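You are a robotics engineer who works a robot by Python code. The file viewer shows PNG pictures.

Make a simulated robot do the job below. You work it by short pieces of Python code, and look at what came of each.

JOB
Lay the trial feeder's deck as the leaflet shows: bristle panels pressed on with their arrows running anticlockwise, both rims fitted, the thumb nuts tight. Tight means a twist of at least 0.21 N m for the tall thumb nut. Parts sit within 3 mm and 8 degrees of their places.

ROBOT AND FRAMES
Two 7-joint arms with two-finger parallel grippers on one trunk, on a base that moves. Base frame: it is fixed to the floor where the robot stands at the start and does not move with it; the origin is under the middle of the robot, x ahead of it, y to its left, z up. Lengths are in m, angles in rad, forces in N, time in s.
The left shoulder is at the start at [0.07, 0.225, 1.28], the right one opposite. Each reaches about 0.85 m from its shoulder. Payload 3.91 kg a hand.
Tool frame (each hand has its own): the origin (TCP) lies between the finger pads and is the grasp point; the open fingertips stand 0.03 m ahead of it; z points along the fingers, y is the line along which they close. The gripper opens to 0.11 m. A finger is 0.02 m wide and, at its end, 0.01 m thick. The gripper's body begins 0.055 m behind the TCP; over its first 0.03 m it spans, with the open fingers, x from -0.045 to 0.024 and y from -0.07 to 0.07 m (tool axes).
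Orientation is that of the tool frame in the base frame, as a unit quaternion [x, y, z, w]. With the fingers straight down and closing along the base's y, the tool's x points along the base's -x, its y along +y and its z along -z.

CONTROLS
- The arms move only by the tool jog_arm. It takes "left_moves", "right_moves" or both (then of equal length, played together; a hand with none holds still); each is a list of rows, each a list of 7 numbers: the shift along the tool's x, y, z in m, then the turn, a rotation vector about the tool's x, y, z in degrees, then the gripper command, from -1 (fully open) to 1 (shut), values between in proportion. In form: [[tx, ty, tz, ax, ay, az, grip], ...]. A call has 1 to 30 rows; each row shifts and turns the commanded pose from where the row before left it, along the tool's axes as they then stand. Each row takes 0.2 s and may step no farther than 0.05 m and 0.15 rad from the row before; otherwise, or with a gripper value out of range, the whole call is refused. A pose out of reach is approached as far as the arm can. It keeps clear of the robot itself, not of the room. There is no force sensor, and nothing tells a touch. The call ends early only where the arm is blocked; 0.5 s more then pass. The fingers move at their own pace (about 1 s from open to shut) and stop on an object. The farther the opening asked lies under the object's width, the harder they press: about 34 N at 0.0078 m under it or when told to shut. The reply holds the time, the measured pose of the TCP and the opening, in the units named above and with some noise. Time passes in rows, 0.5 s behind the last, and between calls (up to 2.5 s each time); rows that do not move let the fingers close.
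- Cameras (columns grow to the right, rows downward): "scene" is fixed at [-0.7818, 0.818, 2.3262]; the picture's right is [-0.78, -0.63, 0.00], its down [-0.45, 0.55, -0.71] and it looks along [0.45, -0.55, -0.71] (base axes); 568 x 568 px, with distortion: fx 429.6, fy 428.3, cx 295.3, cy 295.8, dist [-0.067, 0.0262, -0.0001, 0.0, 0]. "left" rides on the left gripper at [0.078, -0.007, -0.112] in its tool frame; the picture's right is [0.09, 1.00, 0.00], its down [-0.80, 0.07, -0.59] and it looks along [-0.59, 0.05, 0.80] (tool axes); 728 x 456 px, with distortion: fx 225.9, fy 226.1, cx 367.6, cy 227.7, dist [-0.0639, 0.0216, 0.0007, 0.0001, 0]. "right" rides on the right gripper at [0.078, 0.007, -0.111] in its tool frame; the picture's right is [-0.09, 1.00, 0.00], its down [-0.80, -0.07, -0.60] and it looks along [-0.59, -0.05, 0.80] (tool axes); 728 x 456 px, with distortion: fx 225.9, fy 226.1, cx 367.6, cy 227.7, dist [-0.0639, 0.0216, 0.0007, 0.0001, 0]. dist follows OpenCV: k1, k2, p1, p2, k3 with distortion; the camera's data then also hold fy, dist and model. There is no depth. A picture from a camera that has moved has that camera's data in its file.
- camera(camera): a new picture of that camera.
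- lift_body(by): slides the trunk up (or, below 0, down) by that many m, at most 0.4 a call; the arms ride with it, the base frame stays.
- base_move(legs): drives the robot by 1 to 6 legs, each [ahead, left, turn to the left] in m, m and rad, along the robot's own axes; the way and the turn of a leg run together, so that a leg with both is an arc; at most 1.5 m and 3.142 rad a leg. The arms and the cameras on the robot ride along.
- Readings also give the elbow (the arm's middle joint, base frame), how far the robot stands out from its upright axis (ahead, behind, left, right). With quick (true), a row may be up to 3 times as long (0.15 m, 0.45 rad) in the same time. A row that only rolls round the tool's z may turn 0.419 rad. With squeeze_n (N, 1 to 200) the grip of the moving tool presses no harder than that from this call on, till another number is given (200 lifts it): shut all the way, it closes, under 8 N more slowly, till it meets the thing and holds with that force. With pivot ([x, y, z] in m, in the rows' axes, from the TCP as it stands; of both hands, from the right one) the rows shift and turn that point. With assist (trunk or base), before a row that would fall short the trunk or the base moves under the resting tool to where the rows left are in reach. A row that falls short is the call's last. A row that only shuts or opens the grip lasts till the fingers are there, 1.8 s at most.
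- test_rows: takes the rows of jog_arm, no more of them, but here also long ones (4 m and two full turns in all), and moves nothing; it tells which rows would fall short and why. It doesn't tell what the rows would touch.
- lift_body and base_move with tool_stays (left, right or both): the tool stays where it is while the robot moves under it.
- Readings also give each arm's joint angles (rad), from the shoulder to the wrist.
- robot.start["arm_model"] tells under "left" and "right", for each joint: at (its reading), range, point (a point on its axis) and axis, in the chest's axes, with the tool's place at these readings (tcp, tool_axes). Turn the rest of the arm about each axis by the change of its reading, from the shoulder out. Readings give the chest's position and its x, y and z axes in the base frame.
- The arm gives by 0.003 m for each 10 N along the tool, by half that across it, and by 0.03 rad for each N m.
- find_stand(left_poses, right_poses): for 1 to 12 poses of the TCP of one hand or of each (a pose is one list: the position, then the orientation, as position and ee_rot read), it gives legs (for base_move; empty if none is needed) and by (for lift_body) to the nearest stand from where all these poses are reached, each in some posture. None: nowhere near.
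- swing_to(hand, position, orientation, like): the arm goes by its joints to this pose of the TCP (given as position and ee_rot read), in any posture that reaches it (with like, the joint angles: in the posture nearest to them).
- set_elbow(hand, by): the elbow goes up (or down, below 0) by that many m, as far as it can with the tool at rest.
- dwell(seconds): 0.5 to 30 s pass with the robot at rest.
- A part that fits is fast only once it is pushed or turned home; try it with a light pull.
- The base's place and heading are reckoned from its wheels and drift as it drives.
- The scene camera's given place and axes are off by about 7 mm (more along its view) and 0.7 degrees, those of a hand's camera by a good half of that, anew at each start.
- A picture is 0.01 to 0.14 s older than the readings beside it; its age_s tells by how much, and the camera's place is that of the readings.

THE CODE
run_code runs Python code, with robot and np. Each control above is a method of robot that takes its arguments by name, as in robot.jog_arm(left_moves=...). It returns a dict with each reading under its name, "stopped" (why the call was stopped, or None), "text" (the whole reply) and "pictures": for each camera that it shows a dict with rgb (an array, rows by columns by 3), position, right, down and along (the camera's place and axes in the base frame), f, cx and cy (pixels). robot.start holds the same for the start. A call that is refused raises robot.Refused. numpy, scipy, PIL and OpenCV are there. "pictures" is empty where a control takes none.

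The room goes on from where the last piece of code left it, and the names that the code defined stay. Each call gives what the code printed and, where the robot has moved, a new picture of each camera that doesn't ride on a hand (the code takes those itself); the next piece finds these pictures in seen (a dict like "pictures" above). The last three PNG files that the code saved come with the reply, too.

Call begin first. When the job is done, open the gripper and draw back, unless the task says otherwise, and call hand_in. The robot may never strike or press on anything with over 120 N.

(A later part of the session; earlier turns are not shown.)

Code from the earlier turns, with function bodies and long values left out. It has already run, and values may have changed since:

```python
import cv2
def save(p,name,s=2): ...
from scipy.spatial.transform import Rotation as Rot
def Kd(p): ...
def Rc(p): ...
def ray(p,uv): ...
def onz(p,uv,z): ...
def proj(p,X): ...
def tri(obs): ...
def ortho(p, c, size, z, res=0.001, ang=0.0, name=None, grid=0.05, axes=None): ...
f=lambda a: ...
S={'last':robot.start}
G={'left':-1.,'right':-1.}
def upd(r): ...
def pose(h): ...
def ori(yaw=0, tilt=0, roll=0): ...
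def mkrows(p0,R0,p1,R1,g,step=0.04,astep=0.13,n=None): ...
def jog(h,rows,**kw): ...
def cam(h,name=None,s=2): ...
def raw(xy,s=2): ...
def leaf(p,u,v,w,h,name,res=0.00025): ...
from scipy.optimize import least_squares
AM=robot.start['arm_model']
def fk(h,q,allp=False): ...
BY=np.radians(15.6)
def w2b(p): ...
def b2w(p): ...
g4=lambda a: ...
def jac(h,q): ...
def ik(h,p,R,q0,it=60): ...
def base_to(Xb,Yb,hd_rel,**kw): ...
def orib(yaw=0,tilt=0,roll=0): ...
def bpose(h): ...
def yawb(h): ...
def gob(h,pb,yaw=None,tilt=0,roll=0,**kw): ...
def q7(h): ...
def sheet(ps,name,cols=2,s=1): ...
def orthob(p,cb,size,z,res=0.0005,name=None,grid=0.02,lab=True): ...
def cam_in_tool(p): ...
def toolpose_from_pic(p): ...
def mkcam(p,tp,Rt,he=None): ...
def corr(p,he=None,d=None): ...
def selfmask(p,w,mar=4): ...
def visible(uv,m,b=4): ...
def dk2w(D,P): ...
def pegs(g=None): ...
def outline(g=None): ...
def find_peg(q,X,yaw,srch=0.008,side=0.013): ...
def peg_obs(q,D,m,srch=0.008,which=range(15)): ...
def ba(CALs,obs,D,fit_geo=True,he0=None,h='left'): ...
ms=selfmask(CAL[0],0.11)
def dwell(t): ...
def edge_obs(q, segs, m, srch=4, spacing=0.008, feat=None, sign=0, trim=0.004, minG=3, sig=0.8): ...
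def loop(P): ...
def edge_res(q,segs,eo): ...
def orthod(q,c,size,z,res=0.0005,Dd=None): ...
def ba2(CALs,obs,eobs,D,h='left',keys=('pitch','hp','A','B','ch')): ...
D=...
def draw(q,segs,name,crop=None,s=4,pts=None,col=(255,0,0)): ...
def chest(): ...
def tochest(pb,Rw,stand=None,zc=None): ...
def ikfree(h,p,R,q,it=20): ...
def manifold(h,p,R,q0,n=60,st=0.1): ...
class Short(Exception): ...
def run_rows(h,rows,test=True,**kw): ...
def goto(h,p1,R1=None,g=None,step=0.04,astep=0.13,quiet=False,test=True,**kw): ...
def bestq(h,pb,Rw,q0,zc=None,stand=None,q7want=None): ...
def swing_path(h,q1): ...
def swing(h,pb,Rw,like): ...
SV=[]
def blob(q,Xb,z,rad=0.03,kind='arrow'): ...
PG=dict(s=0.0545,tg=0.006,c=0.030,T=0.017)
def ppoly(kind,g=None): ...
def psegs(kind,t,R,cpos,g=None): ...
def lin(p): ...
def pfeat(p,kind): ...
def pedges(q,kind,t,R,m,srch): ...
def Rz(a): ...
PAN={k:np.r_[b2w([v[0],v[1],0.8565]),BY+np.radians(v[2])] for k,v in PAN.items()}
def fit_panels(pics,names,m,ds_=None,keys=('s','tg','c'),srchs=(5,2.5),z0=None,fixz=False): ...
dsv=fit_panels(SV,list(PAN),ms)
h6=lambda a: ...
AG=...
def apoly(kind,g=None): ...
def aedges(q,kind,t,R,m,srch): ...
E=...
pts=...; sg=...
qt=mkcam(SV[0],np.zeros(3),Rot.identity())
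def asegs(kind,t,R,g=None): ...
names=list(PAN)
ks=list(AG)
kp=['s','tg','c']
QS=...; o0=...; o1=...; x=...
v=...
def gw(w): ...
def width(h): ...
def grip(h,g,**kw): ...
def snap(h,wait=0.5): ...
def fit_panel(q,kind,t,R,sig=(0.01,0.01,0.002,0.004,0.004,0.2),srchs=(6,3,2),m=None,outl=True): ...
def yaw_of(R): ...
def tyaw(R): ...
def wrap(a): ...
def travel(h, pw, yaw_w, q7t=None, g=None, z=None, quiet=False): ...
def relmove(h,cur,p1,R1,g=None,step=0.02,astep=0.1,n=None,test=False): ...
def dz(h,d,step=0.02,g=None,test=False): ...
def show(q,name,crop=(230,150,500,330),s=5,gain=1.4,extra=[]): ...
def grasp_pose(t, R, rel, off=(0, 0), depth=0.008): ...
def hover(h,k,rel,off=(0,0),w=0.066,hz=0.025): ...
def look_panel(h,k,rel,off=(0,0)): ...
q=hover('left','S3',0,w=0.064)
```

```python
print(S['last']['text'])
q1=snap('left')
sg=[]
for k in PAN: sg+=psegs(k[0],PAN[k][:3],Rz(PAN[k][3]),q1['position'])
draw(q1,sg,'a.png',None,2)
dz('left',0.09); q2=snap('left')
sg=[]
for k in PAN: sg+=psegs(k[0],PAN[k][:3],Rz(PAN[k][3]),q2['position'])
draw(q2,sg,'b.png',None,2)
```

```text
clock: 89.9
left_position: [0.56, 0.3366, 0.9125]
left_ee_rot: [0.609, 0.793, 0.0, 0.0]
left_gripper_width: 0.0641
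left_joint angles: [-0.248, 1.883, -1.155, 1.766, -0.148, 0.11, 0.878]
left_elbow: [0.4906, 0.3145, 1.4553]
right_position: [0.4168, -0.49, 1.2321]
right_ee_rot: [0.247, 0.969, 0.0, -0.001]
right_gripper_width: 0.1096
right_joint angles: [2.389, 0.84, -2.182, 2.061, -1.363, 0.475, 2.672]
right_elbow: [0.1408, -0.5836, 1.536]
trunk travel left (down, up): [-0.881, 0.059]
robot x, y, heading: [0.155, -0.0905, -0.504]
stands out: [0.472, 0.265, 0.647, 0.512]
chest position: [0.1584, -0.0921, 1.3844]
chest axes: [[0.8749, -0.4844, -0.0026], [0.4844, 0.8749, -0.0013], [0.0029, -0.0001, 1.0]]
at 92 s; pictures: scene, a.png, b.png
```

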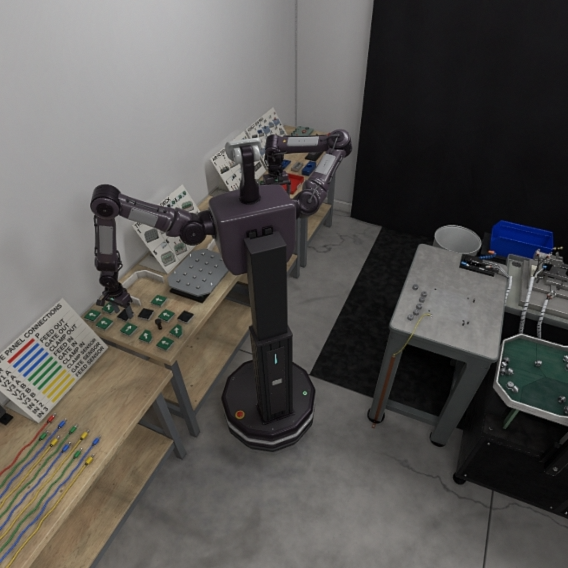

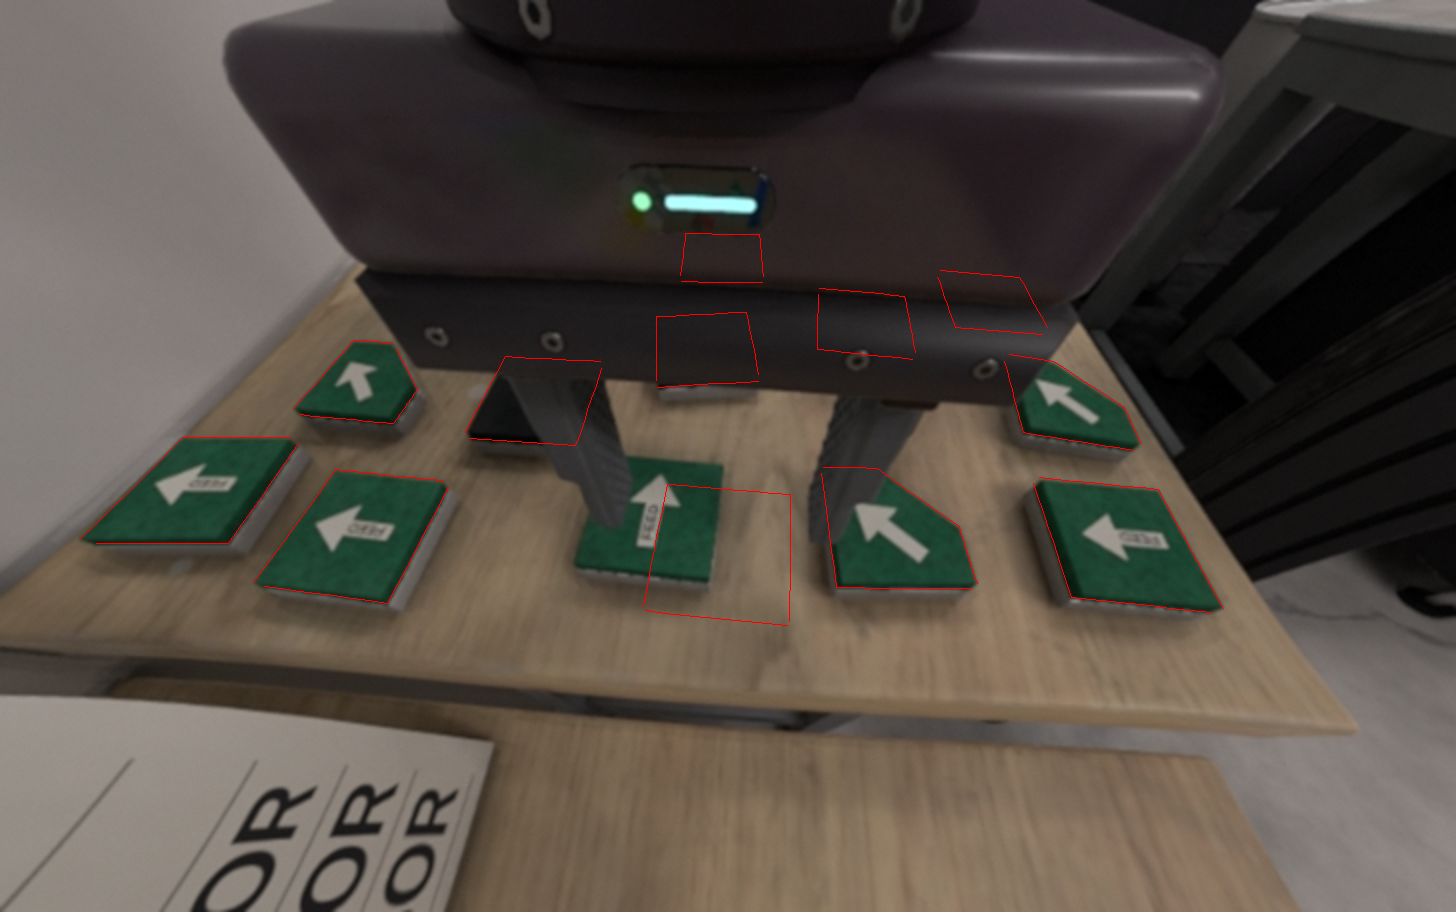

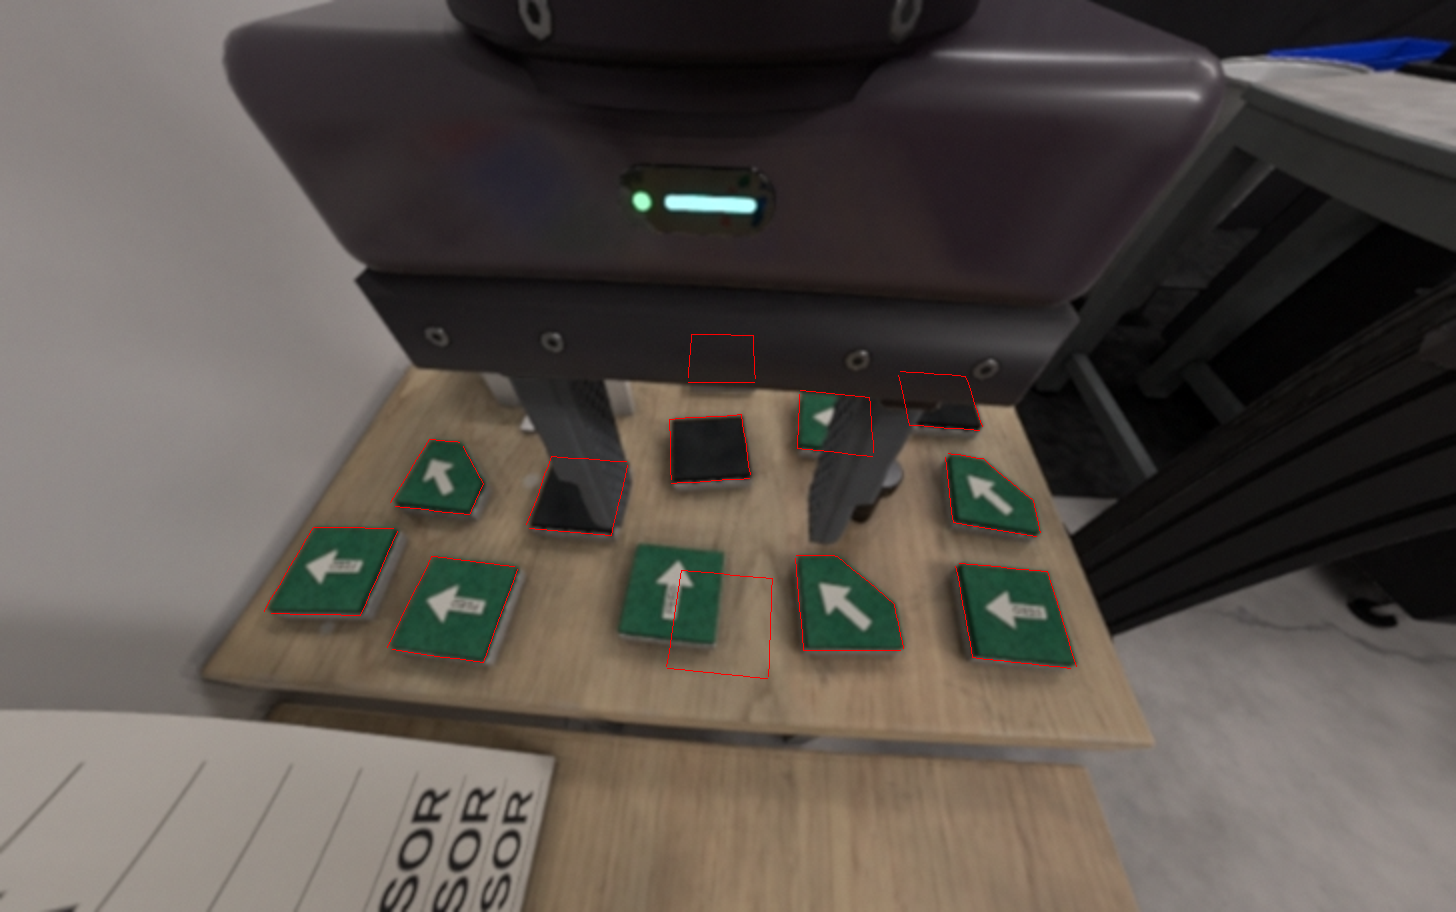

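```python
def ptemplate(kind,ang,res,n):
    ss=4; o=(n*ss-1)/2
    def poly(P): 
        P=Rz(ang).apply(P); return np.round(np.c_[o-P[:,1]/res*ss,o-P[:,0]/res*ss]).astype(np.int32)
    T=np.zeros((n*ss,n*ss),np.float32); P=ppoly(kind)
    cv2.fillPoly(T,[poly(P*1.25)],-1.); cv2.fillPoly(T,[poly(P)],1.)
    if kind!='K': cv2.fillPoly(T,[poly(apoly(kind))],-2.)
    return cv2.resize(T,(n,n),interpolation=cv2.INTER_AREA)
def search_panel(q,kind,t,yaw,rad=0.045,dyaw=30):
    res=0.001; size=2*rad+0.1
    im=ortho(q,t,size,t[2],res,ang=0).astype(np.float32)
    mk=ortho({**q,'rgb':(~q['mask']).astype(np.uint8)*255},t,size,t[2],res,ang=0)>200
    if kind=='K': f=np.clip((55-im.max(2))/15,-1,1)
    else: f=np.clip(((im[...,1]-im[...,0])/(im[...,1]+im[...,0]+8)-0.12)/0.08,-1,1)
    f=(f*mk).astype(np.float32); best=(-1e9,)
    for a in yaw+np.radians(np.arange(-dyaw,dyaw+.1,3)):
        T=ptemplate(kind,a,res,99); c=cv2.matchTemplate(f,T,cv2.TM_CCORR)/np.abs(T).sum(); i,j=np.unravel_index(c.argmax(),c.shape); o=(c.shape[0]-1)/2
        if c[i,j]>best[0]: best=(c[i,j],t+np.array([-(i-o)*res,-(j-o)*res,0]),a)
    return best
class Odd(Exception): pass
def look_panel(h,k,rel,off=(0,0),q=None,rad=0.04,strict=True):
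    q=q or snap(h); s_,t0,a0=search_panel(q,k[0],PAN[k][:3],PAN[k][3],rad)
    t,R,inf=fit_panel(q,k[0],t0,Rz(a0),srchs=(4,3,2)); p1,R1=grasp_pose(t,R,rel,off,0)
    mv=np.linalg.norm((t-PAN[k][:3])[:2])
    q['pan']=(t,R); q['moved']=mv
    print(k,w2b(t),'yaw %.1f'%np.degrees(yaw_of(R)-BY),'score %.2f'%s_,inf,'moved %.1f'%(mv*1e3),'to grasp',np.round(q['tool'][1].inv().apply(p1-q['tool'][0])*1000,1),np.round(np.degrees((q['tool'][1].inv()*R1).as_rotvec()),2),'w',q['w'])
    if strict and (inf[0]<20 or inf[2]>0.3 or (k[0]!='K' and inf[1]<20) or s_<0.4): S['q']=q; raise Odd('poor fit')
    PAN[k]=np.r_[t[:2],PAN[k][2],yaw_of(R)]
    return q
look_panel('left','S3',0,q=q2)
q=hover('left','S3',0,w=0.066); show(q,'a.png')
```

```text
S3 [0.6581 0.1609 0.8579] yaw -91.2 score 0.93 (48, 34, 0.15) moved 33.7 to grasp [ -9.7  26.9 115. ] [-0.1  -0.    0.54] w 0.0641
left at [0.6586 0.1616 1.003 ] yaw -91.1 err [0.5 0.7 1. ] q [-0.21  2.17 -1.15  1.91 -0.14  0.26  0.96] t 93.5
S3 [0.659  0.1618 0.8564] yaw -91.5 score 0.92 (48, 34, 0.14) moved 1.3 to grasp [ 1.  -0.2 24.5] [-0.02  0.25  0.41] w 0.0663
at 96 s; pictures: scene, a.png
```

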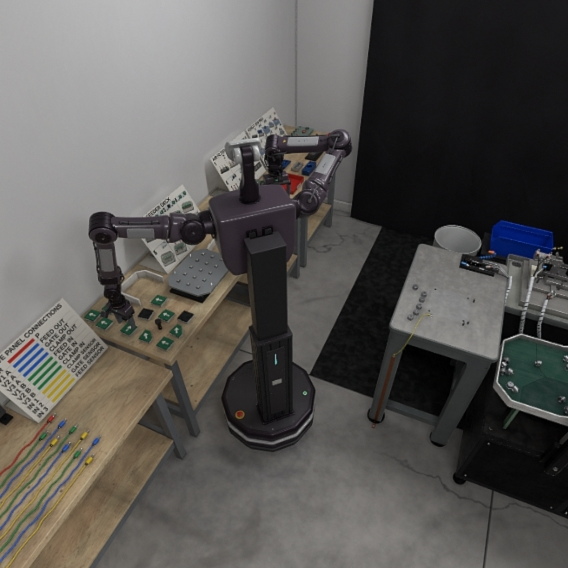

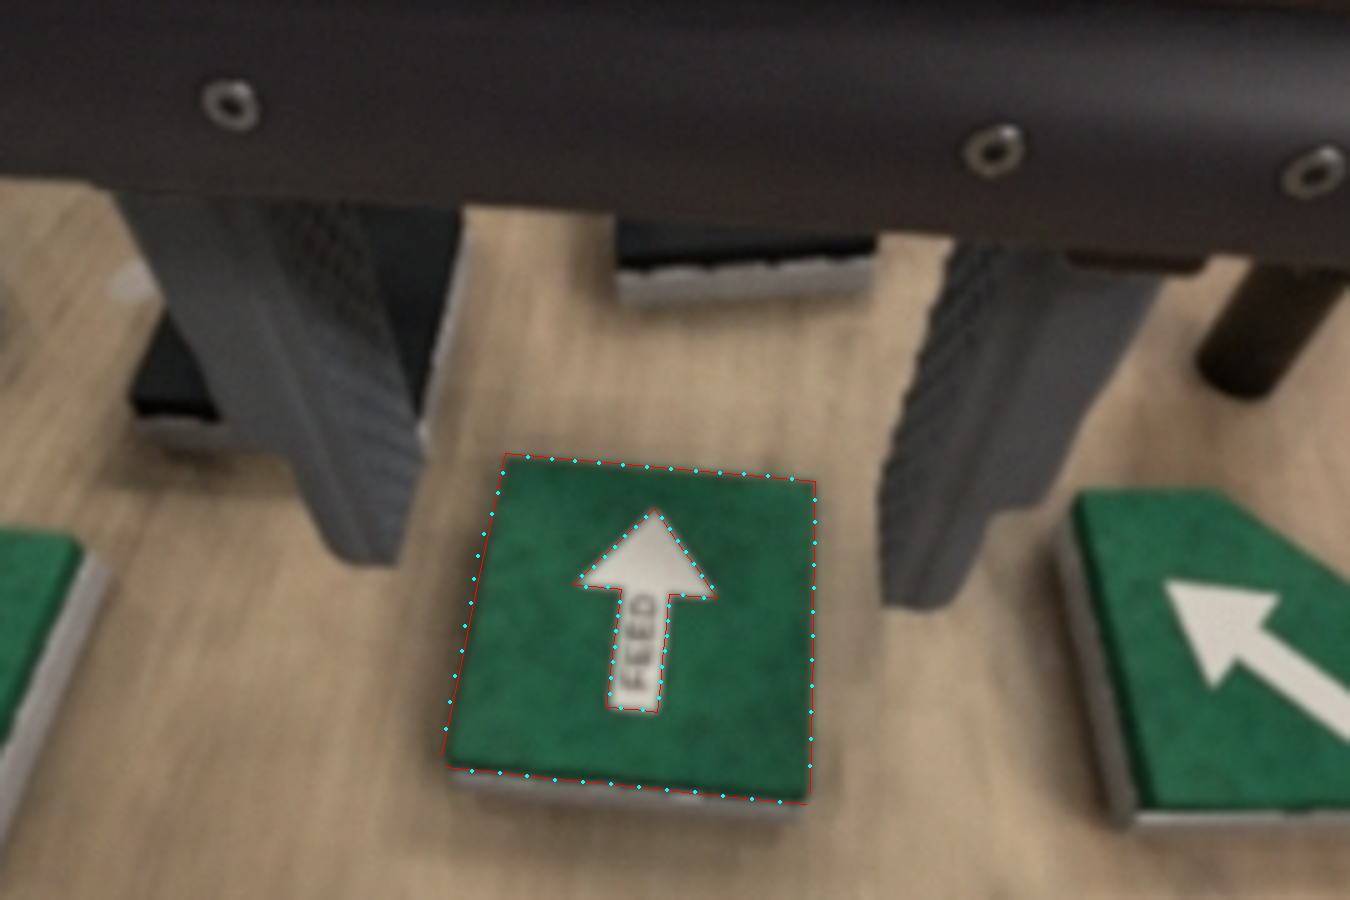

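```python
HELD={}
def inhand(h,q=None,init=None,verbose=True):
    q=q or snap(h); k,t0,R0=init or HELD[h]; tp,Rt=q['tool']
    t,R,inf=fit_panel(q,k[0],tp+Rt.apply(t0),Rt*R0,sig=(0.003,0.003,0.001,0.02,0.02,0.03),srchs=(3,2))
    tl=Rt.inv().apply(t-tp); Rl=Rt.inv()*R; HELD[h]=(k,tl,Rl)
    if verbose: print('in hand',k,np.round(tl*1000,2),'tilt',np.round(np.degrees(Rl.as_matrix()[:2,2]),2),'yaw %.2f'%np.degrees(tyaw(Rt)-yaw_of(R)),inf,'w',q['w'])
    q['inf']=inf
    return q
def take(h,k,rel,q,off=(0,0),depth=0.008,lift=0.03):
    p1,R1=grasp_pose(*q['pan'],rel,off,depth); relmove(h,q['tool'],p1,R1,step=0.012)
    q=look_panel(h,k,rel,off,rad=0.01,strict=False)
    p1,R1=grasp_pose(*q['pan'],rel,off,depth)
    if 0.0008<np.linalg.norm(p1-q['tool'][0])<0.004:
        relmove(h,q['tool'],p1,R1); q=look_panel(h,k,rel,off,rad=0.01,strict=False)
    tp,Rt=q['tool']; t,R=q['pan']; tl=Rt.inv().apply(t-tp); tl[1]=0
    HELD[h]=(k,tl,Rt.inv()*R)
    w=grip(h,1.0); print('closed',w)
    dz(h,lift,step=0.01); return inhand(h)
q=take('left','S3',0,q); show(q,'a.png')
```

```text
S3 [0.6583 0.1606 0.8564] yaw -91.4 score 0.81 (32, 34, 0.08) moved 1.4 to grasp [-1.7 -0.2 -8.7] [ 0.09 -0.5  -0.14] w 0.0663
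S3 [0.6581 0.1597 0.857 ] yaw -91.5 score 0.81 (30, 34, 0.09) moved 0.9 to grasp [ 1.  -0.1 -8.9] [ 0.27  0.02 -0.12] w 0.0663
closed 0.0543
in hand S3 [ 1.24  0.12 20.53] tilt [-0.93 -0.01] yaw -0.01 (26, 34, 0.1) w 0.0543
at 101 s; pictures: scene, a.png
```

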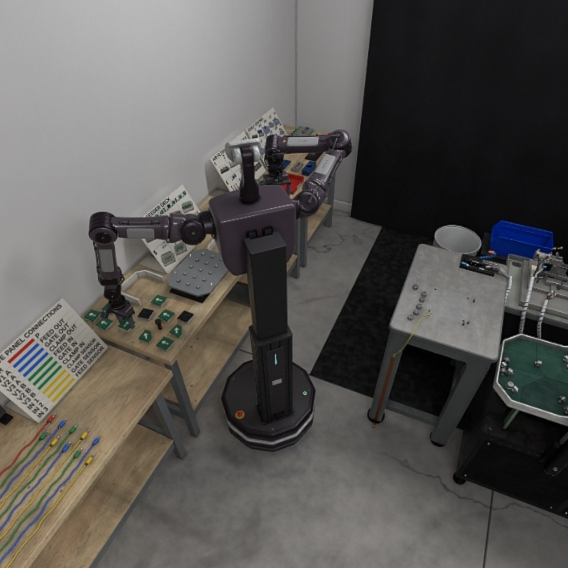

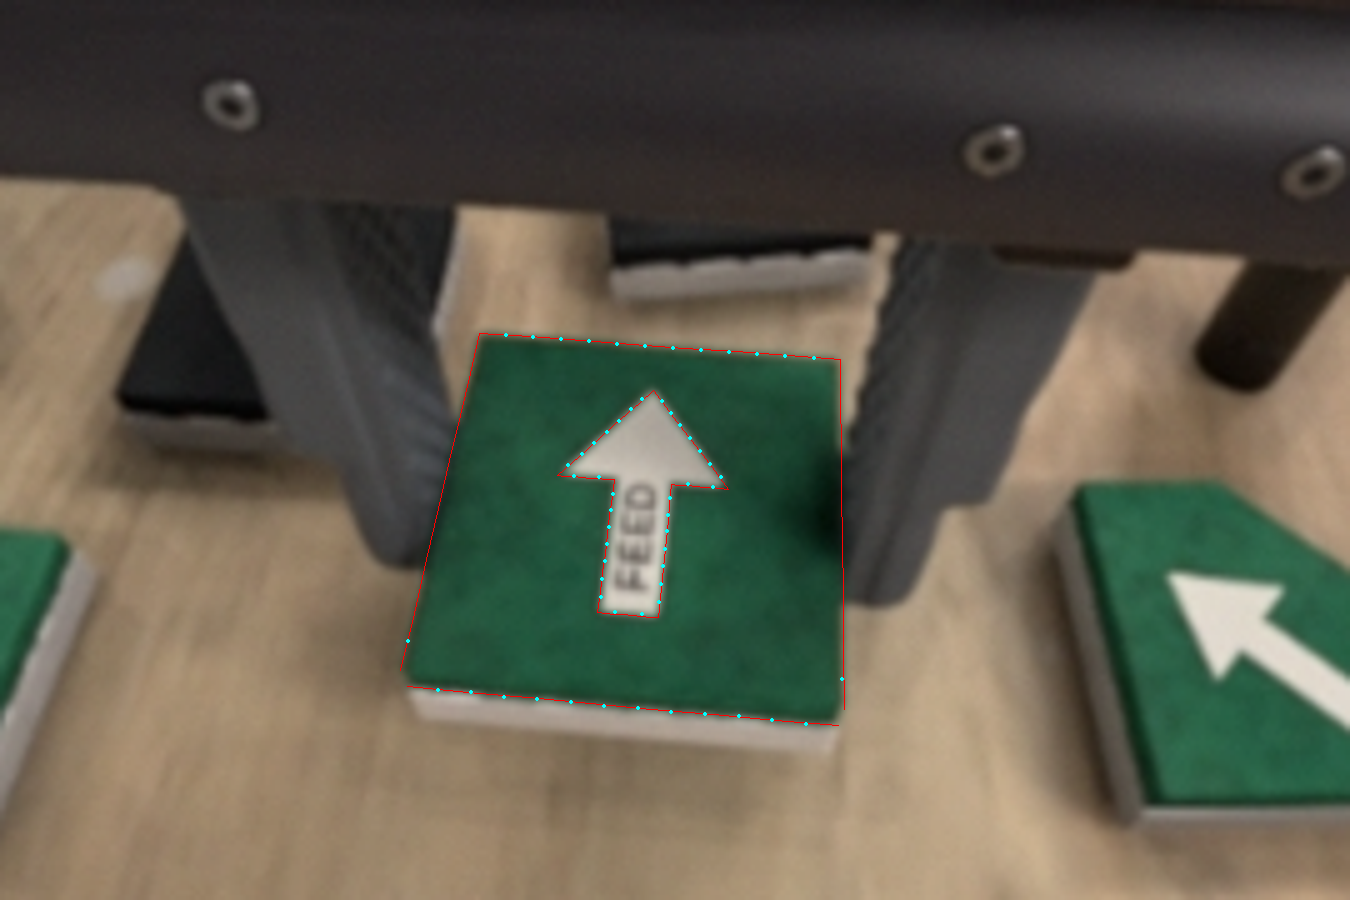

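```python
PLACED={}
TY={(0,0):180,(0,1):90,(0,2):90,(0,3):90,(0,4):90,(1,0):180,(1,1):0,(1,2):0,(1,3):0,(1,4):0,(2,0):-90,(2,1):-90,(2,2):-90,(2,3):-90,(2,4):0}
def cell(rc,z=0.016): return np.array([(1-rc[0])*0.056,(2-rc[1])*0.056,z])
def prism_mask(q,P0,dzv,m):
    uv=proj(q,np.r_[P0,P0+dzv])
    if (uv>-999).all() and np.abs(uv).max()<5000: cv2.fillConvexPoly(m,cv2.convexHull(np.round(uv).astype(np.int32)),1)
def dil(m,n): return cv2.dilate(m.astype(np.uint8),np.ones((2*n+1,2*n+1),np.uint8))>0
OCC=[]  # extra occluders: functions (q,Td,Rd,mask)
def locate(q,h=None,Dd=None,srch=(0.005,0.0025),skip=None,sig=(0.002,0.002,0.001,0.003,0.003,0.006),extra=None):
    # pose of the deck in this picture's frame
    Dd=D if Dd is None else Dd; sig=np.array(sig); x=np.zeros(6)
    mh=np.zeros((456,728),np.uint8)
    if h and HELD.get(h) and HELD[h][0][0] in 'SCK':
        k,tl,Rl=HELD[h]; tp,Rt=q['tool']; R=Rt*Rl; prism_mask(q,R.apply(ppoly(k[0]))+tp+Rt.apply(tl),R.apply([0,0,-0.016]),mh)
    if extra is not None: mh|=extra.astype(np.uint8)
    m1=q['mask']|dil(mh,3)
    def pose_(x): return Dd[:3]+x[:3],Rot.from_rotvec(x[3:])*Rz(Dd[3])
    for it,sr in enumerate(srch):
        T,R=pose_(x); mp=np.zeros((456,728),np.uint8); mo=np.zeros((456,728),np.uint8)
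        for rc,(k,v) in PLACED.items():
            prism_mask(q,R.apply(Rz(v[3]).apply(ppoly(k[0]))+v[:3])+T,R.apply([0,0,-0.016]),mp)
        for f_ in OCC: f_(q,T,R,mo)
        m1b=m1|dil(mo,2); m2=m1b|dil(mp,2); Dc=np.r_[T,yaw_of(R)]
        po=peg_obs(q,Dc,m2,sr,[5*r+c for r in range(3) for c in range(5) if (r,c) not in PLACED])
        spx=int(np.ceil(sr*1200))
        eo=edge_obs(q,loop(R.apply(outline())+T),m2,srch=spx,spacing=0.008)
        ao={rc:aedges(q,k[0],R.apply(v[:3])+T,R*Rz(v[3]),m1b,min(spx,4)) for rc,(k,v) in PLACED.items() if k[0]!='K' and rc!=skip}
        def res(x):
            T,R=pose_(x); r=[x/sig]
            if po: r.append(((proj(q,R.apply(pegs()[[o[0] for o in po]])+T)-np.array([o[1] for o in po]))/0.25).ravel())
            r.append(edge_res(q,loop(R.apply(outline())+T),eo)/0.5)
            for rc,e in ao.items():
                if e: k,v=PLACED[rc]; r.append(edge_res(q,asegs(k[0],R.apply(v[:3])+T,R*Rz(v[3])),e)/1.0)
            return np.concatenate(r)
        s=least_squares(res,x,loss='soft_l1' if it==0 else 'cauchy',x_scale=0.001); x=s.x
    T,R=pose_(x); q['deck']=(T,R); q['m1']=m1b
    sg=loop(R.apply(outline())+T)
    for P in pegs(): sg+=loop(R.apply(P+0.006*np.array([[1,1,0],[1,-1,0],[-1,-1,0],[-1,1,0]]))+T)
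    pts=[o[1] for o in po]+[o[2] for o in eo]+[o[2] for e in ao.values() for o in e]
    q['dbg']=(q.get('dbg',([],))[0]+sg,np.array(pts))
    q['dinf']=(len(po),len(eo),sum(map(len,ao.values())),round(float(np.median(np.abs(s.fun[6:]))),2),np.round(x[:3]*1e3,1),np.round(np.degrees(x[3:]),2))
    return T,R
def state(h,rc,q=None,refit=True):
    q=q or snap(h)
    if refit: inhand(h,q,verbose=False)
    T,R=locate(q,h); k,tl,Rl=HELD[h]; tp,Rt=q['tool']
    Rp=R.inv()*Rt*Rl
    top=R.inv().apply(tp+Rt.apply(tl)-T); e=top+Rp.apply([0,0,-0.016])-cell(rc,0)
    ey=wrap(yaw_of(Rp)-np.radians(TY[rc]+YOFF.get(k,0))); tip=R.inv().apply(tp+Rt.apply([0,0,0.03])-T)[2]
    q['e']=e; q['ey']=ey; q['tip']=tip; q['top']=top
    print(' err',np.round(e*1000,2),'yaw %.2f'%np.degrees(ey),'tilt',np.round(np.degrees(Rp.as_matrix()[:2,2]),1),'tip %.1f'%(tip*1e3),'| hand',np.round(tl*1000,1),q.get('inf'),'| deck',q['dinf'],'w',q['w'])
    return q
YOFF={}
def nudge(h,q,dxyz,dyaw=0.,g=None,step=0.01,about=None,level=False):
    T,R=q['deck']; tp,Rt=q['tool']; Ry=Rot.from_rotvec(R.apply([0,0,dyaw]))
    c=tp if about is None else about
    return relmove(h,(tp,Rt),c+Ry.apply(tp-c)+R.apply(dxyz),Ry*Rt,g,step=step)
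def correct(h,q,z,step=0.01):
    tp,Rt=q['tool']; c=tp+Rt.apply(HELD[h][1]); e=q['e']
    return nudge(h,q,[-e[0],-e[1],z-e[2]],-q['ey'],about=c,step=step)
def carry(h,rc,zb=0.03,ztravel=1.0):
    k,tl,Rl=HELD[h]; p,R=pose(h)
    if p[2]<ztravel-0.005: goto(h,np.r_[p[:2],ztravel],quiet=True)
    rel=tyaw(R)-yaw_of(R*Rl); ty=D[3]+np.radians(TY[rc]+YOFF.get(k,0))+rel; R1=ori(np.degrees(ty))
    p1=dk2w(D,cell(rc,0.016+zb))-R1.apply(tl)
    travel(h,np.r_[p1[:2],ztravel],ty); goto(h,p1,R1,quiet=True,step=0.02)
    return state(h,rc)
q=carry('left',(0,2)); show(q,'a.png',crop=(100,150,628,456),s=3)
```

```text
left at [ 0.6026 -0.2678  0.9964] yaw 91.1 err [-0.1  1.1 -3.6] q [-1.14  2.56  0.51  1.89 -0.71  0.12 -1.19] t 108.2
Traceback (most recent call last):
  File "code34", line 69, in <module>
    q=carry('left',(0,2)); show(q,'a.png',crop=(100,150,628,456),s=3)
  File "code34", line 67, in carry
    travel(h,np.r_[p1[:2],ztravel],ty); goto(h,p1,R1,quiet=True,step=0.02)
                                        ~~~~^^^^^^^^^^^^^^^^^^^^^^^^^^^^^^
  File "code21", line 16, in goto
    r=run_rows(h,mkrows(p0,R0,p1,R1,g,step,astep),test,**kw)
  File "code21", line 8, in run_rows
    if 'every row is in reach' not in t['text']: raise Short('test: '+t['text'])
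                                                 ^^^^^^^^^^^^^^^^^^^^^^^^^^^^^^^
Short: test: left hand would fall short: row 1, 2 (row 1: joint 1, 2 at its end (1 is at the shoulder); short by 0.012 m and 0.0 rad; another posture of the arm reaches the last pose; with assist the robot looks for a place from which the rows are in reach)
at 108 s; pictures: scene
```

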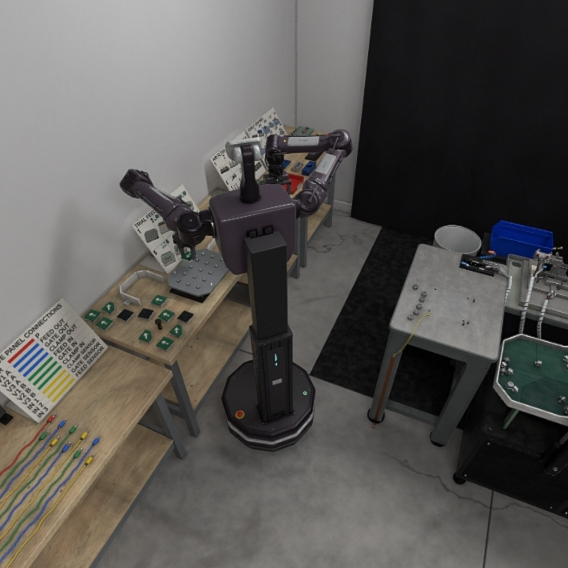

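```python
def plan_q(h,pw,Rw,q7hint=None,pref=(1.1,-1.6),qref=None):
    c,C=chest(); p_=C.T@(np.array(pw)-c); R_=C.T@Rw.as_matrix(); lo,hi=np.array(AM[h]['range']).T
    az=np.arctan2((1 if h=='left' else -1)*p_[1]-0.225,p_[0]-0.065)
    q0=np.array([1.2,np.clip(0.85+az,0,2.2),-1.7,1.8,-1.0,-0.1,0.])
    # joint 7 from the yaw
    pp,RR=fk(h,q0); sgn=1 if h=='left' else -1
    q0[6]=wrap(sgn*(tyaw(Rot.from_matrix(R_))-tyaw(Rot.from_matrix(RR))))
    M=manifold(h,p_,R_,q0,25)
    if not M: return None,-9
    def cost(a):
        q=a[0]; return -min(a[1],0.4)+0.08*abs(q[2]-pref[1])+0.03*abs(q[0]-pref[0])+2*max(0,abs(wrap(q[6]))-2.8)
    q,m,e=min(M,key=cost); q=q.copy(); q[6]=wrap(q[6]); return q,m
p,R=pose('left'); pw=p+[0,0,0.04]
qq,m=plan_q('left',pw,R); print(qq,m); swing_path('left',qq)
for pb,yw in [([0.83,0.09,1.0],0),([0.56,0.16,1.0],0),([0.65,0.05,1.0],0),([0.6,-0.16,1.0],-90),([0.6,-0.38,1.0],-90)]:
    print(pb,plan_q('left',b2w(pb),orib(yw)))
```

```text
[ 1.813   0.8426 -2.1786  1.8877 -1.124   0.0255 -1.3437] 0.3421145844405131
  tcp [ 0.6   -0.266  0.999] z [ 0.01  0.   -1.  ] elbow [ 0.61 -0.07  1.48]
  tcp [ 0.76  -0.096  1.086] z [ 0.22  0.05 -0.97] elbow [0.58 0.07 1.53]
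  tcp [ 0.734 -0.022  1.05 ] z [ 0.1  -0.07 -0.99] elbow [0.55 0.18 1.46]
  tcp [ 0.65  -0.119  0.988] z [-0.13 -0.26 -0.96] elbow [0.56 0.18 1.37]
  tcp [ 0.578 -0.238  0.992] z [-0.25 -0.22 -0.94] elbow [0.61 0.09 1.34]
  tcp [ 0.603 -0.268  1.036] z [ 0.    0.01 -1.  ] elbow [ 0.63 -0.01  1.43]
[0.83, 0.09, 1.0] (array([ 1.2824,  1.4818, -1.7075,  1.1269, -1.1738,  0.1547,  2.0267]), np.float64(0.2922637177086087))
[0.56, 0.16, 1.0] (array([ 0.56  ,  2.2008, -1.6953,  2.155 , -0.4581,  0.0057,  2.2645]), np.float64(0.35826092129611187))
[0.65, 0.05, 1.0] (array([ 1.0371,  1.8727, -1.6178,  1.9959, -0.997 , -0.0787,  2.4448]), np.float64(0.4690477112752177))
[0.6, -0.16, 1.0] (array([ 1.7371,  1.2194, -2.2178,  2.0588, -1.1052, -0.1707,  1.5579]), np.float64(0.34781921444744635))
[0.6, -0.38, 1.0] (array([ 1.6782,  0.4549, -2.1569,  1.4882, -1.0402,  0.1388,  1.82  ]), np.float64(0.4087464410592849))
at 108 s; pictures: none, as the robot has not moved
```

```python
r=gob('left',[0.62,-0.10,1.02])
p,R=pose('left')
c,C=chest(); M=manifold('left',C.T@(p-c),C.T@R.as_matrix(),r['left_joint angles'],35)
for q_,m,e in M[::4]: print(np.round(q_,2),round(m,2),np.round(w2b(C@e+c),2))
qq,m=plan_q('left',p,R); print(qq,m); swing_path('left',qq)
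```

```text
left at [ 0.6213 -0.099   1.0197] yaw 90.9 err [ 1.3  1.  -0.3] q [-0.61  2.07 -0.03  2.16 -0.77 -0.   -1.61] w 0.0543 t 109.6
[-2.72  1.68  2.41  2.08 -1.35 -0.24 -1.8 ] -1.57 [0.56 0.17 1.35]
[-2.45  1.66  2.12  2.09 -1.32 -0.22 -1.79] -1.3 [0.57 0.17 1.36]
[-2.18  1.65  1.83  2.09 -1.29 -0.21 -1.79] -1.03 [0.57 0.17 1.36]
[-1.9   1.65  1.55  2.09 -1.27 -0.2  -1.78] -0.75 [0.57 0.17 1.37]
[-1.63  1.65  1.26  2.09 -1.25 -0.19 -1.78] -0.48 [0.57 0.17 1.38]
[-1.35  1.66  0.97  2.1  -1.23 -0.17 -1.77] -0.2 [0.57 0.17 1.38]
[-1.08  1.69  0.68  2.1  -1.19 -0.16 -1.76] 0.07 [0.58 0.16 1.39]
[-0.83  1.75  0.38  2.11 -1.12 -0.12 -1.73] 0.32 [0.58 0.15 1.41]
[-0.67  1.91  0.13  2.13 -0.95 -0.06 -1.67] 0.39 [0.59 0.13 1.45]
[-0.65  2.2  -0.07  2.15 -0.64  0.04 -1.55] 0.36 [0.59 0.07 1.51]
[-0.69  2.45 -0.19  2.17 -0.38  0.09 -1.44] 0.12 [0.59 0.01 1.55]
[-0.76  2.68 -0.3   2.17 -0.11  0.11 -1.32] -0.12 [ 0.57 -0.06  1.56]
[-0.85  2.91 -0.41  2.17  0.16  0.11 -1.2 ] -0.35 [ 0.55 -0.12  1.56]
[-0.96  3.12 -0.54  2.16  0.43  0.08 -1.09] -0.56 [ 0.53 -0.18  1.54]
[-1.1   3.32 -0.69  2.15  0.68  0.03 -0.98] -0.75 [ 0.5  -0.23  1.51]
[-1.27  3.48 -0.88  2.13  0.92 -0.05 -0.88] -0.91 [ 0.47 -0.27  1.46]
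[-1.47  3.6  -1.09  2.11  1.14 -0.13 -0.8 ] -1.03 [ 0.45 -0.29  1.4 ]
[-1.68  3.67 -1.32  2.08  1.34 -0.23 -0.74] -1.11 [ 0.43 -0.3   1.35]
[ 1.2282  1.496  -1.585   2.0906 -1.2731 -0.1959 -1.7821] 0.19293120929889196
  tcp [ 0.619 -0.096  1.022] z [ 0. -0. -1.] elbow [0.59 0.1  1.49]
  tcp [ 0.649 -0.051  1.036] z [ 0.06  0.01 -1.  ] elbow [0.56 0.15 1.48]
  tcp [ 0.648 -0.032  1.032] z [ 0.05  0.   -1.  ] elbow [0.54 0.19 1.45]
  tcp [ 0.635 -0.043  1.021] z [ 0.01 -0.02 -1.  ] elbow [0.54 0.2  1.42]
  tcp [ 0.623 -0.071  1.014] z [-0.02 -0.03 -1.  ] elbow [0.55 0.19 1.38]
  tcp [ 0.621 -0.099  1.02 ] z [-0. -0. -1.] elbow [0.57 0.17 1.37]
at 110 s; pictures: scene
```

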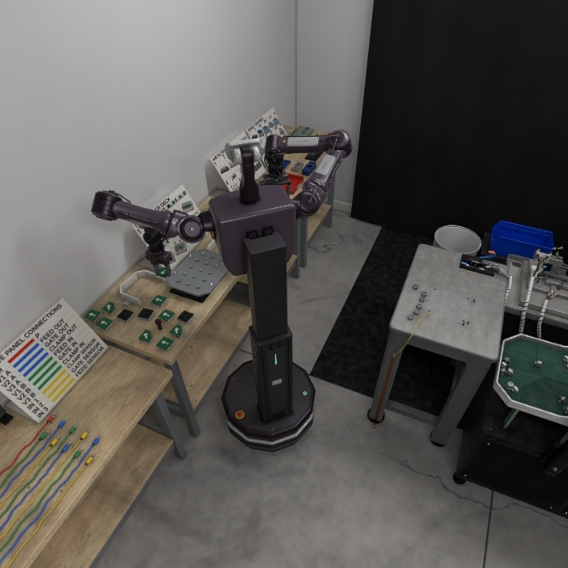

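```python
def swing_check(h,q1):
    q0=np.array(S['last'][h+'_joint angles']); c,C=chest(); P=[]
    for s in np.linspace(0,1,11): P.append(w2b(C@fk(h,q0+s*(q1-q0))[0]+c))
    P=np.array(P); return P.min(0),P.max(0)
def reposture(h,pb,yaw_w=None,pref=(1.2,-1.5)):
    R=ori(np.degrees(tyaw(pose(h)[1]) if yaw_w is None else yaw_w))
    qq,m=plan_q(h,b2w(pb),R,pref=pref); lo,hi=swing_check(h,qq); print('plan',np.round(qq,2),round(m,2),lo,hi)
    if lo[2]<0.985 or hi[0]>0.72: raise Odd('swing path')
    return swing(h,pb,R,qq)
reposture('left',[0.62,-0.13,1.01])
q=carry('left',(0,2)); show(q,'a.png',crop=(100,150,628,456),s=3)
```

```text
plan [ 1.76  1.34 -2.19  2.05 -1.17 -0.16 -1.68] 0.3 [ 0.5973 -0.13    0.9914] [ 0.6465 -0.0364  1.0302]
swing None [ 0.6198 -0.1299  1.0087] [1.635, 1.375, -2.061, 2.056, -1.18, -0.182, -1.705]
left at [ 0.6065 -0.2692  1.    ] yaw 91.0 err [ 3.9 -0.3  0. ] q [ 1.57  0.89 -1.96  1.82 -1.19 -0.1  -1.43] t 117.3
 err [-1.47  1.42 32.07] yaw -0.34 tilt [-0.5  1. ] tip 38.5 | hand [ 1.2  0.2 20.4] (26, 34, 0.09) | deck (4, 35, 0, 0.2, array([-0.1, -1.2, -0.9]), array([-0.16,  0.52, -0.05])) w 0.0543
at 119 s; pictures: scene, a.png
```

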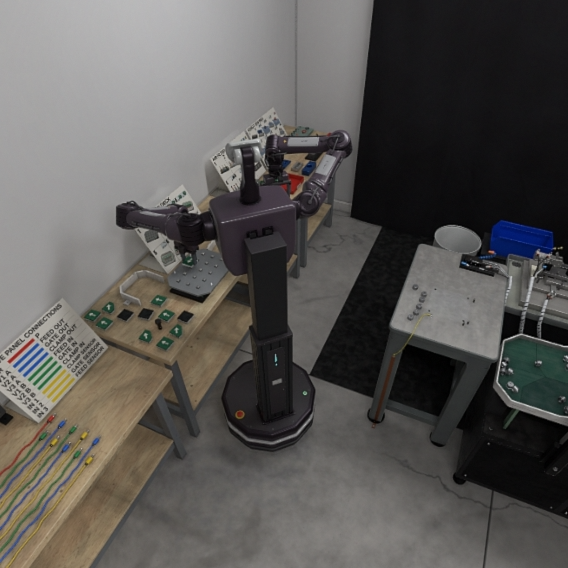

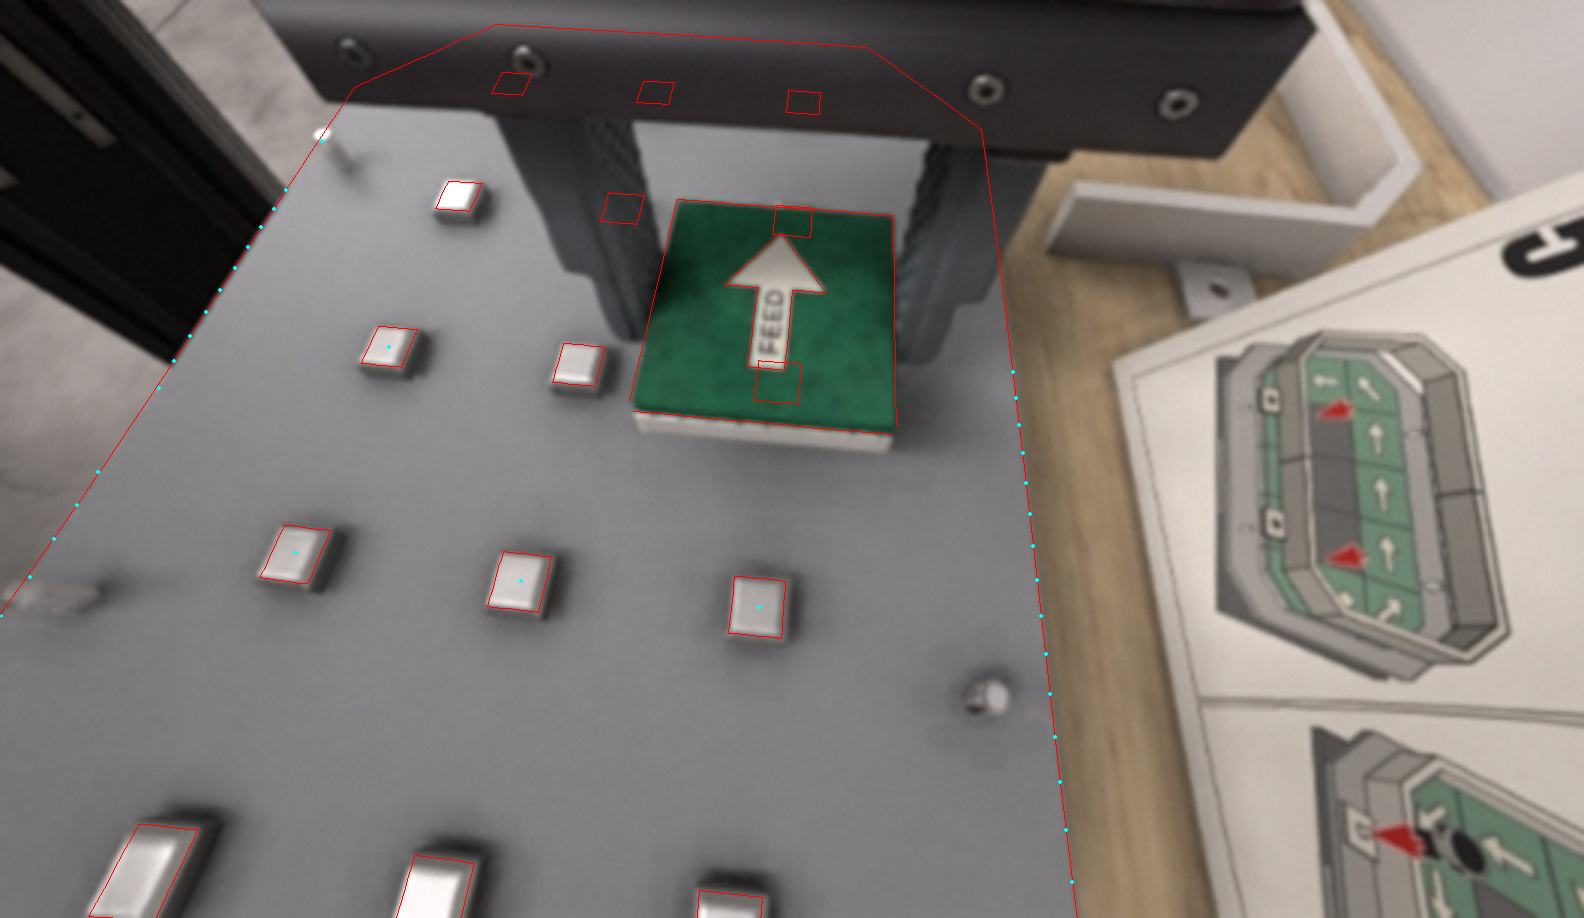

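```python
h='left'; rc=(0,2)
for z in (0.012,0.0095,0.0095,0.0095):
    correct(h,q,z); q=state(h,rc); print('   reading',bpose(h)[0])
    if z<0.01 and np.abs(q['e'][:2]).max()<0.0003: break
show(q,'a.png',crop=(100,150,628,456),s=3)
```

```text
err [-1.44 -0.72 10.91] yaw 0.19 tilt [-0.4  0.6] tip 17.6 | hand [ 1.   0.2 20.7] (25, 34, 0.09) | deck (4, 34, 0, 0.3, array([-0. ,  0.8, -0.4]), array([-0.01,  0.25, -0.06])) w 0.0543
   reading [ 0.6017 -0.2703  0.9432]
 err [-0.22 -0.02  9.75] yaw 0.18 tilt [-0.4  0.7] tip 16.5 | hand [ 1.   0.2 20.8] (25, 34, 0.08) | deck (4, 35, 0, 0.3, array([ 0.5, -0. ,  0.3]), array([-0.06,  0.36, -0.07])) w 0.0543
   reading [ 0.6021 -0.2698  0.9412]
at 121 s; pictures: scene, a.png
```

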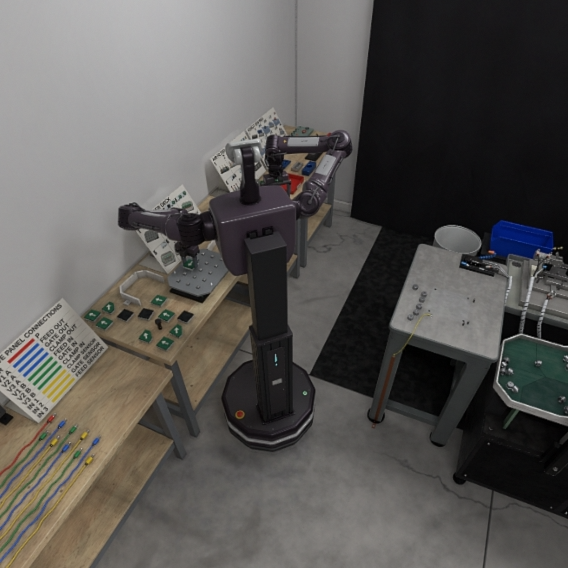

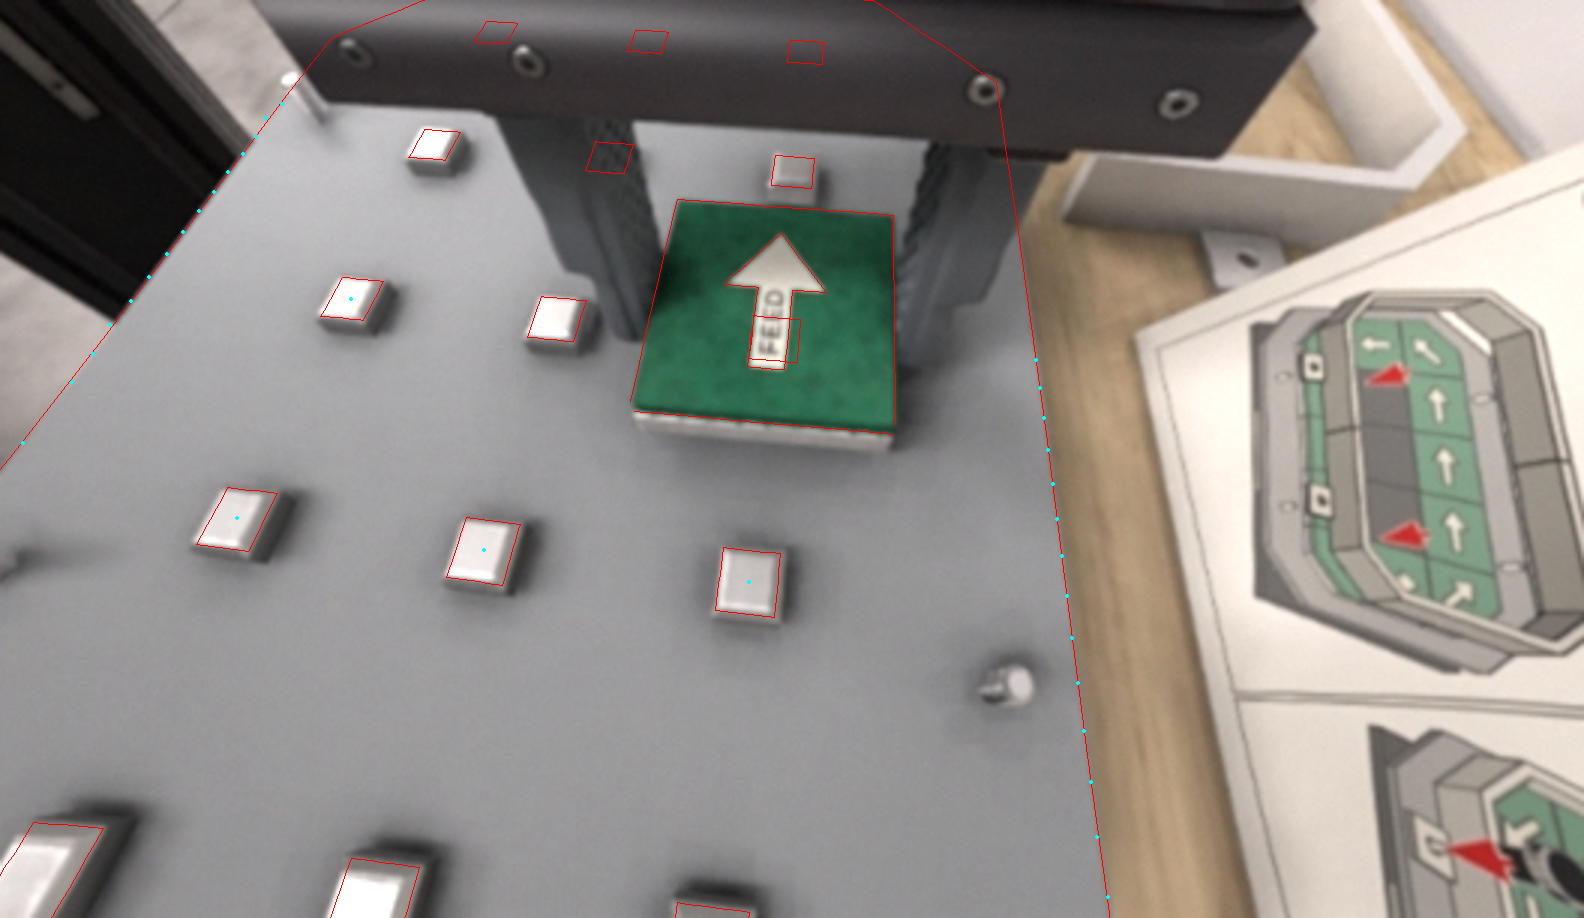

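```python
tot=0
for i in range(6):
    jog(h,[[0,0,0.002,0,0,0,1]]); tot+=2; print('cmd %.1f'%(9.75-tot),end=''); q=state(h,rc)
show(q,'a.png',crop=(100,150,628,456),s=3)
```

```text
cmd 7.8 err [0.22 0.13 7.79] yaw 0.16 tilt [-0.4  0.7] tip 14.6 | hand [ 1.   0.2 20.8] (23, 34, 0.08) | deck (4, 36, 0, 0.25, array([0.6, 0.7, 0.2]), array([ 0.04,  0.44, -0.06])) w 0.0543
cmd 5.8 err [-0.24  0.13  5.44] yaw 0.11 tilt [-0.5  0.8] tip 12.3 | hand [ 1.   0.2 20.8] (25, 34, 0.09) | deck (4, 34, 0, 0.22, array([-0.6,  0. , -0.3]), array([-0.02,  0.19, -0.01])) w 0.0543
cmd 3.8 err [-0.42  0.23  4.3 ] yaw 0.14 tilt [-0.5  0.9] tip 11.2 | hand [ 0.9  0.2 20.9] (25, 34, 0.08) | deck (4, 33, 0, 0.28, array([-0.2,  0.3,  1.2]), array([-0.07,  0.39,  0.01])) w 0.0543
cmd 1.8 err [-0.15  0.32  2.56] yaw 0.10 tilt [-0.3  0.9] tip 9.4 | hand [ 0.9  0.2 20.9] (25, 34, 0.08) | deck (4, 33, 0, 0.33, array([-0.8,  0.1,  0.4]), array([-0.03,  0.11,  0.05])) w 0.0543
cmd -0.2 err [-0.07 -0.12  2.12] yaw 0.14 tilt [-0.5  0.8] tip 9.0 | hand [ 0.9  0.2 20.9] (25, 34, 0.07) | deck (4, 32, 0, 0.26, array([-0.1, -0.8,  0.2]), array([-0.01,  0.39,  0.05])) w 0.0543
cmd -2.2 err [-0.05 -0.15  2.1 ] yaw 0.10 tilt [-0.5  0.8] tip 9.0 | hand [ 0.9  0.2 20.9] (25, 34, 0.07) | deck (4, 33, 0, 0.27, array([-0.1, -0.8,  0.3]), array([-0.04,  0.36,  0.08])) w 0.0543
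at 127 s; pictures: scene, a.png
```

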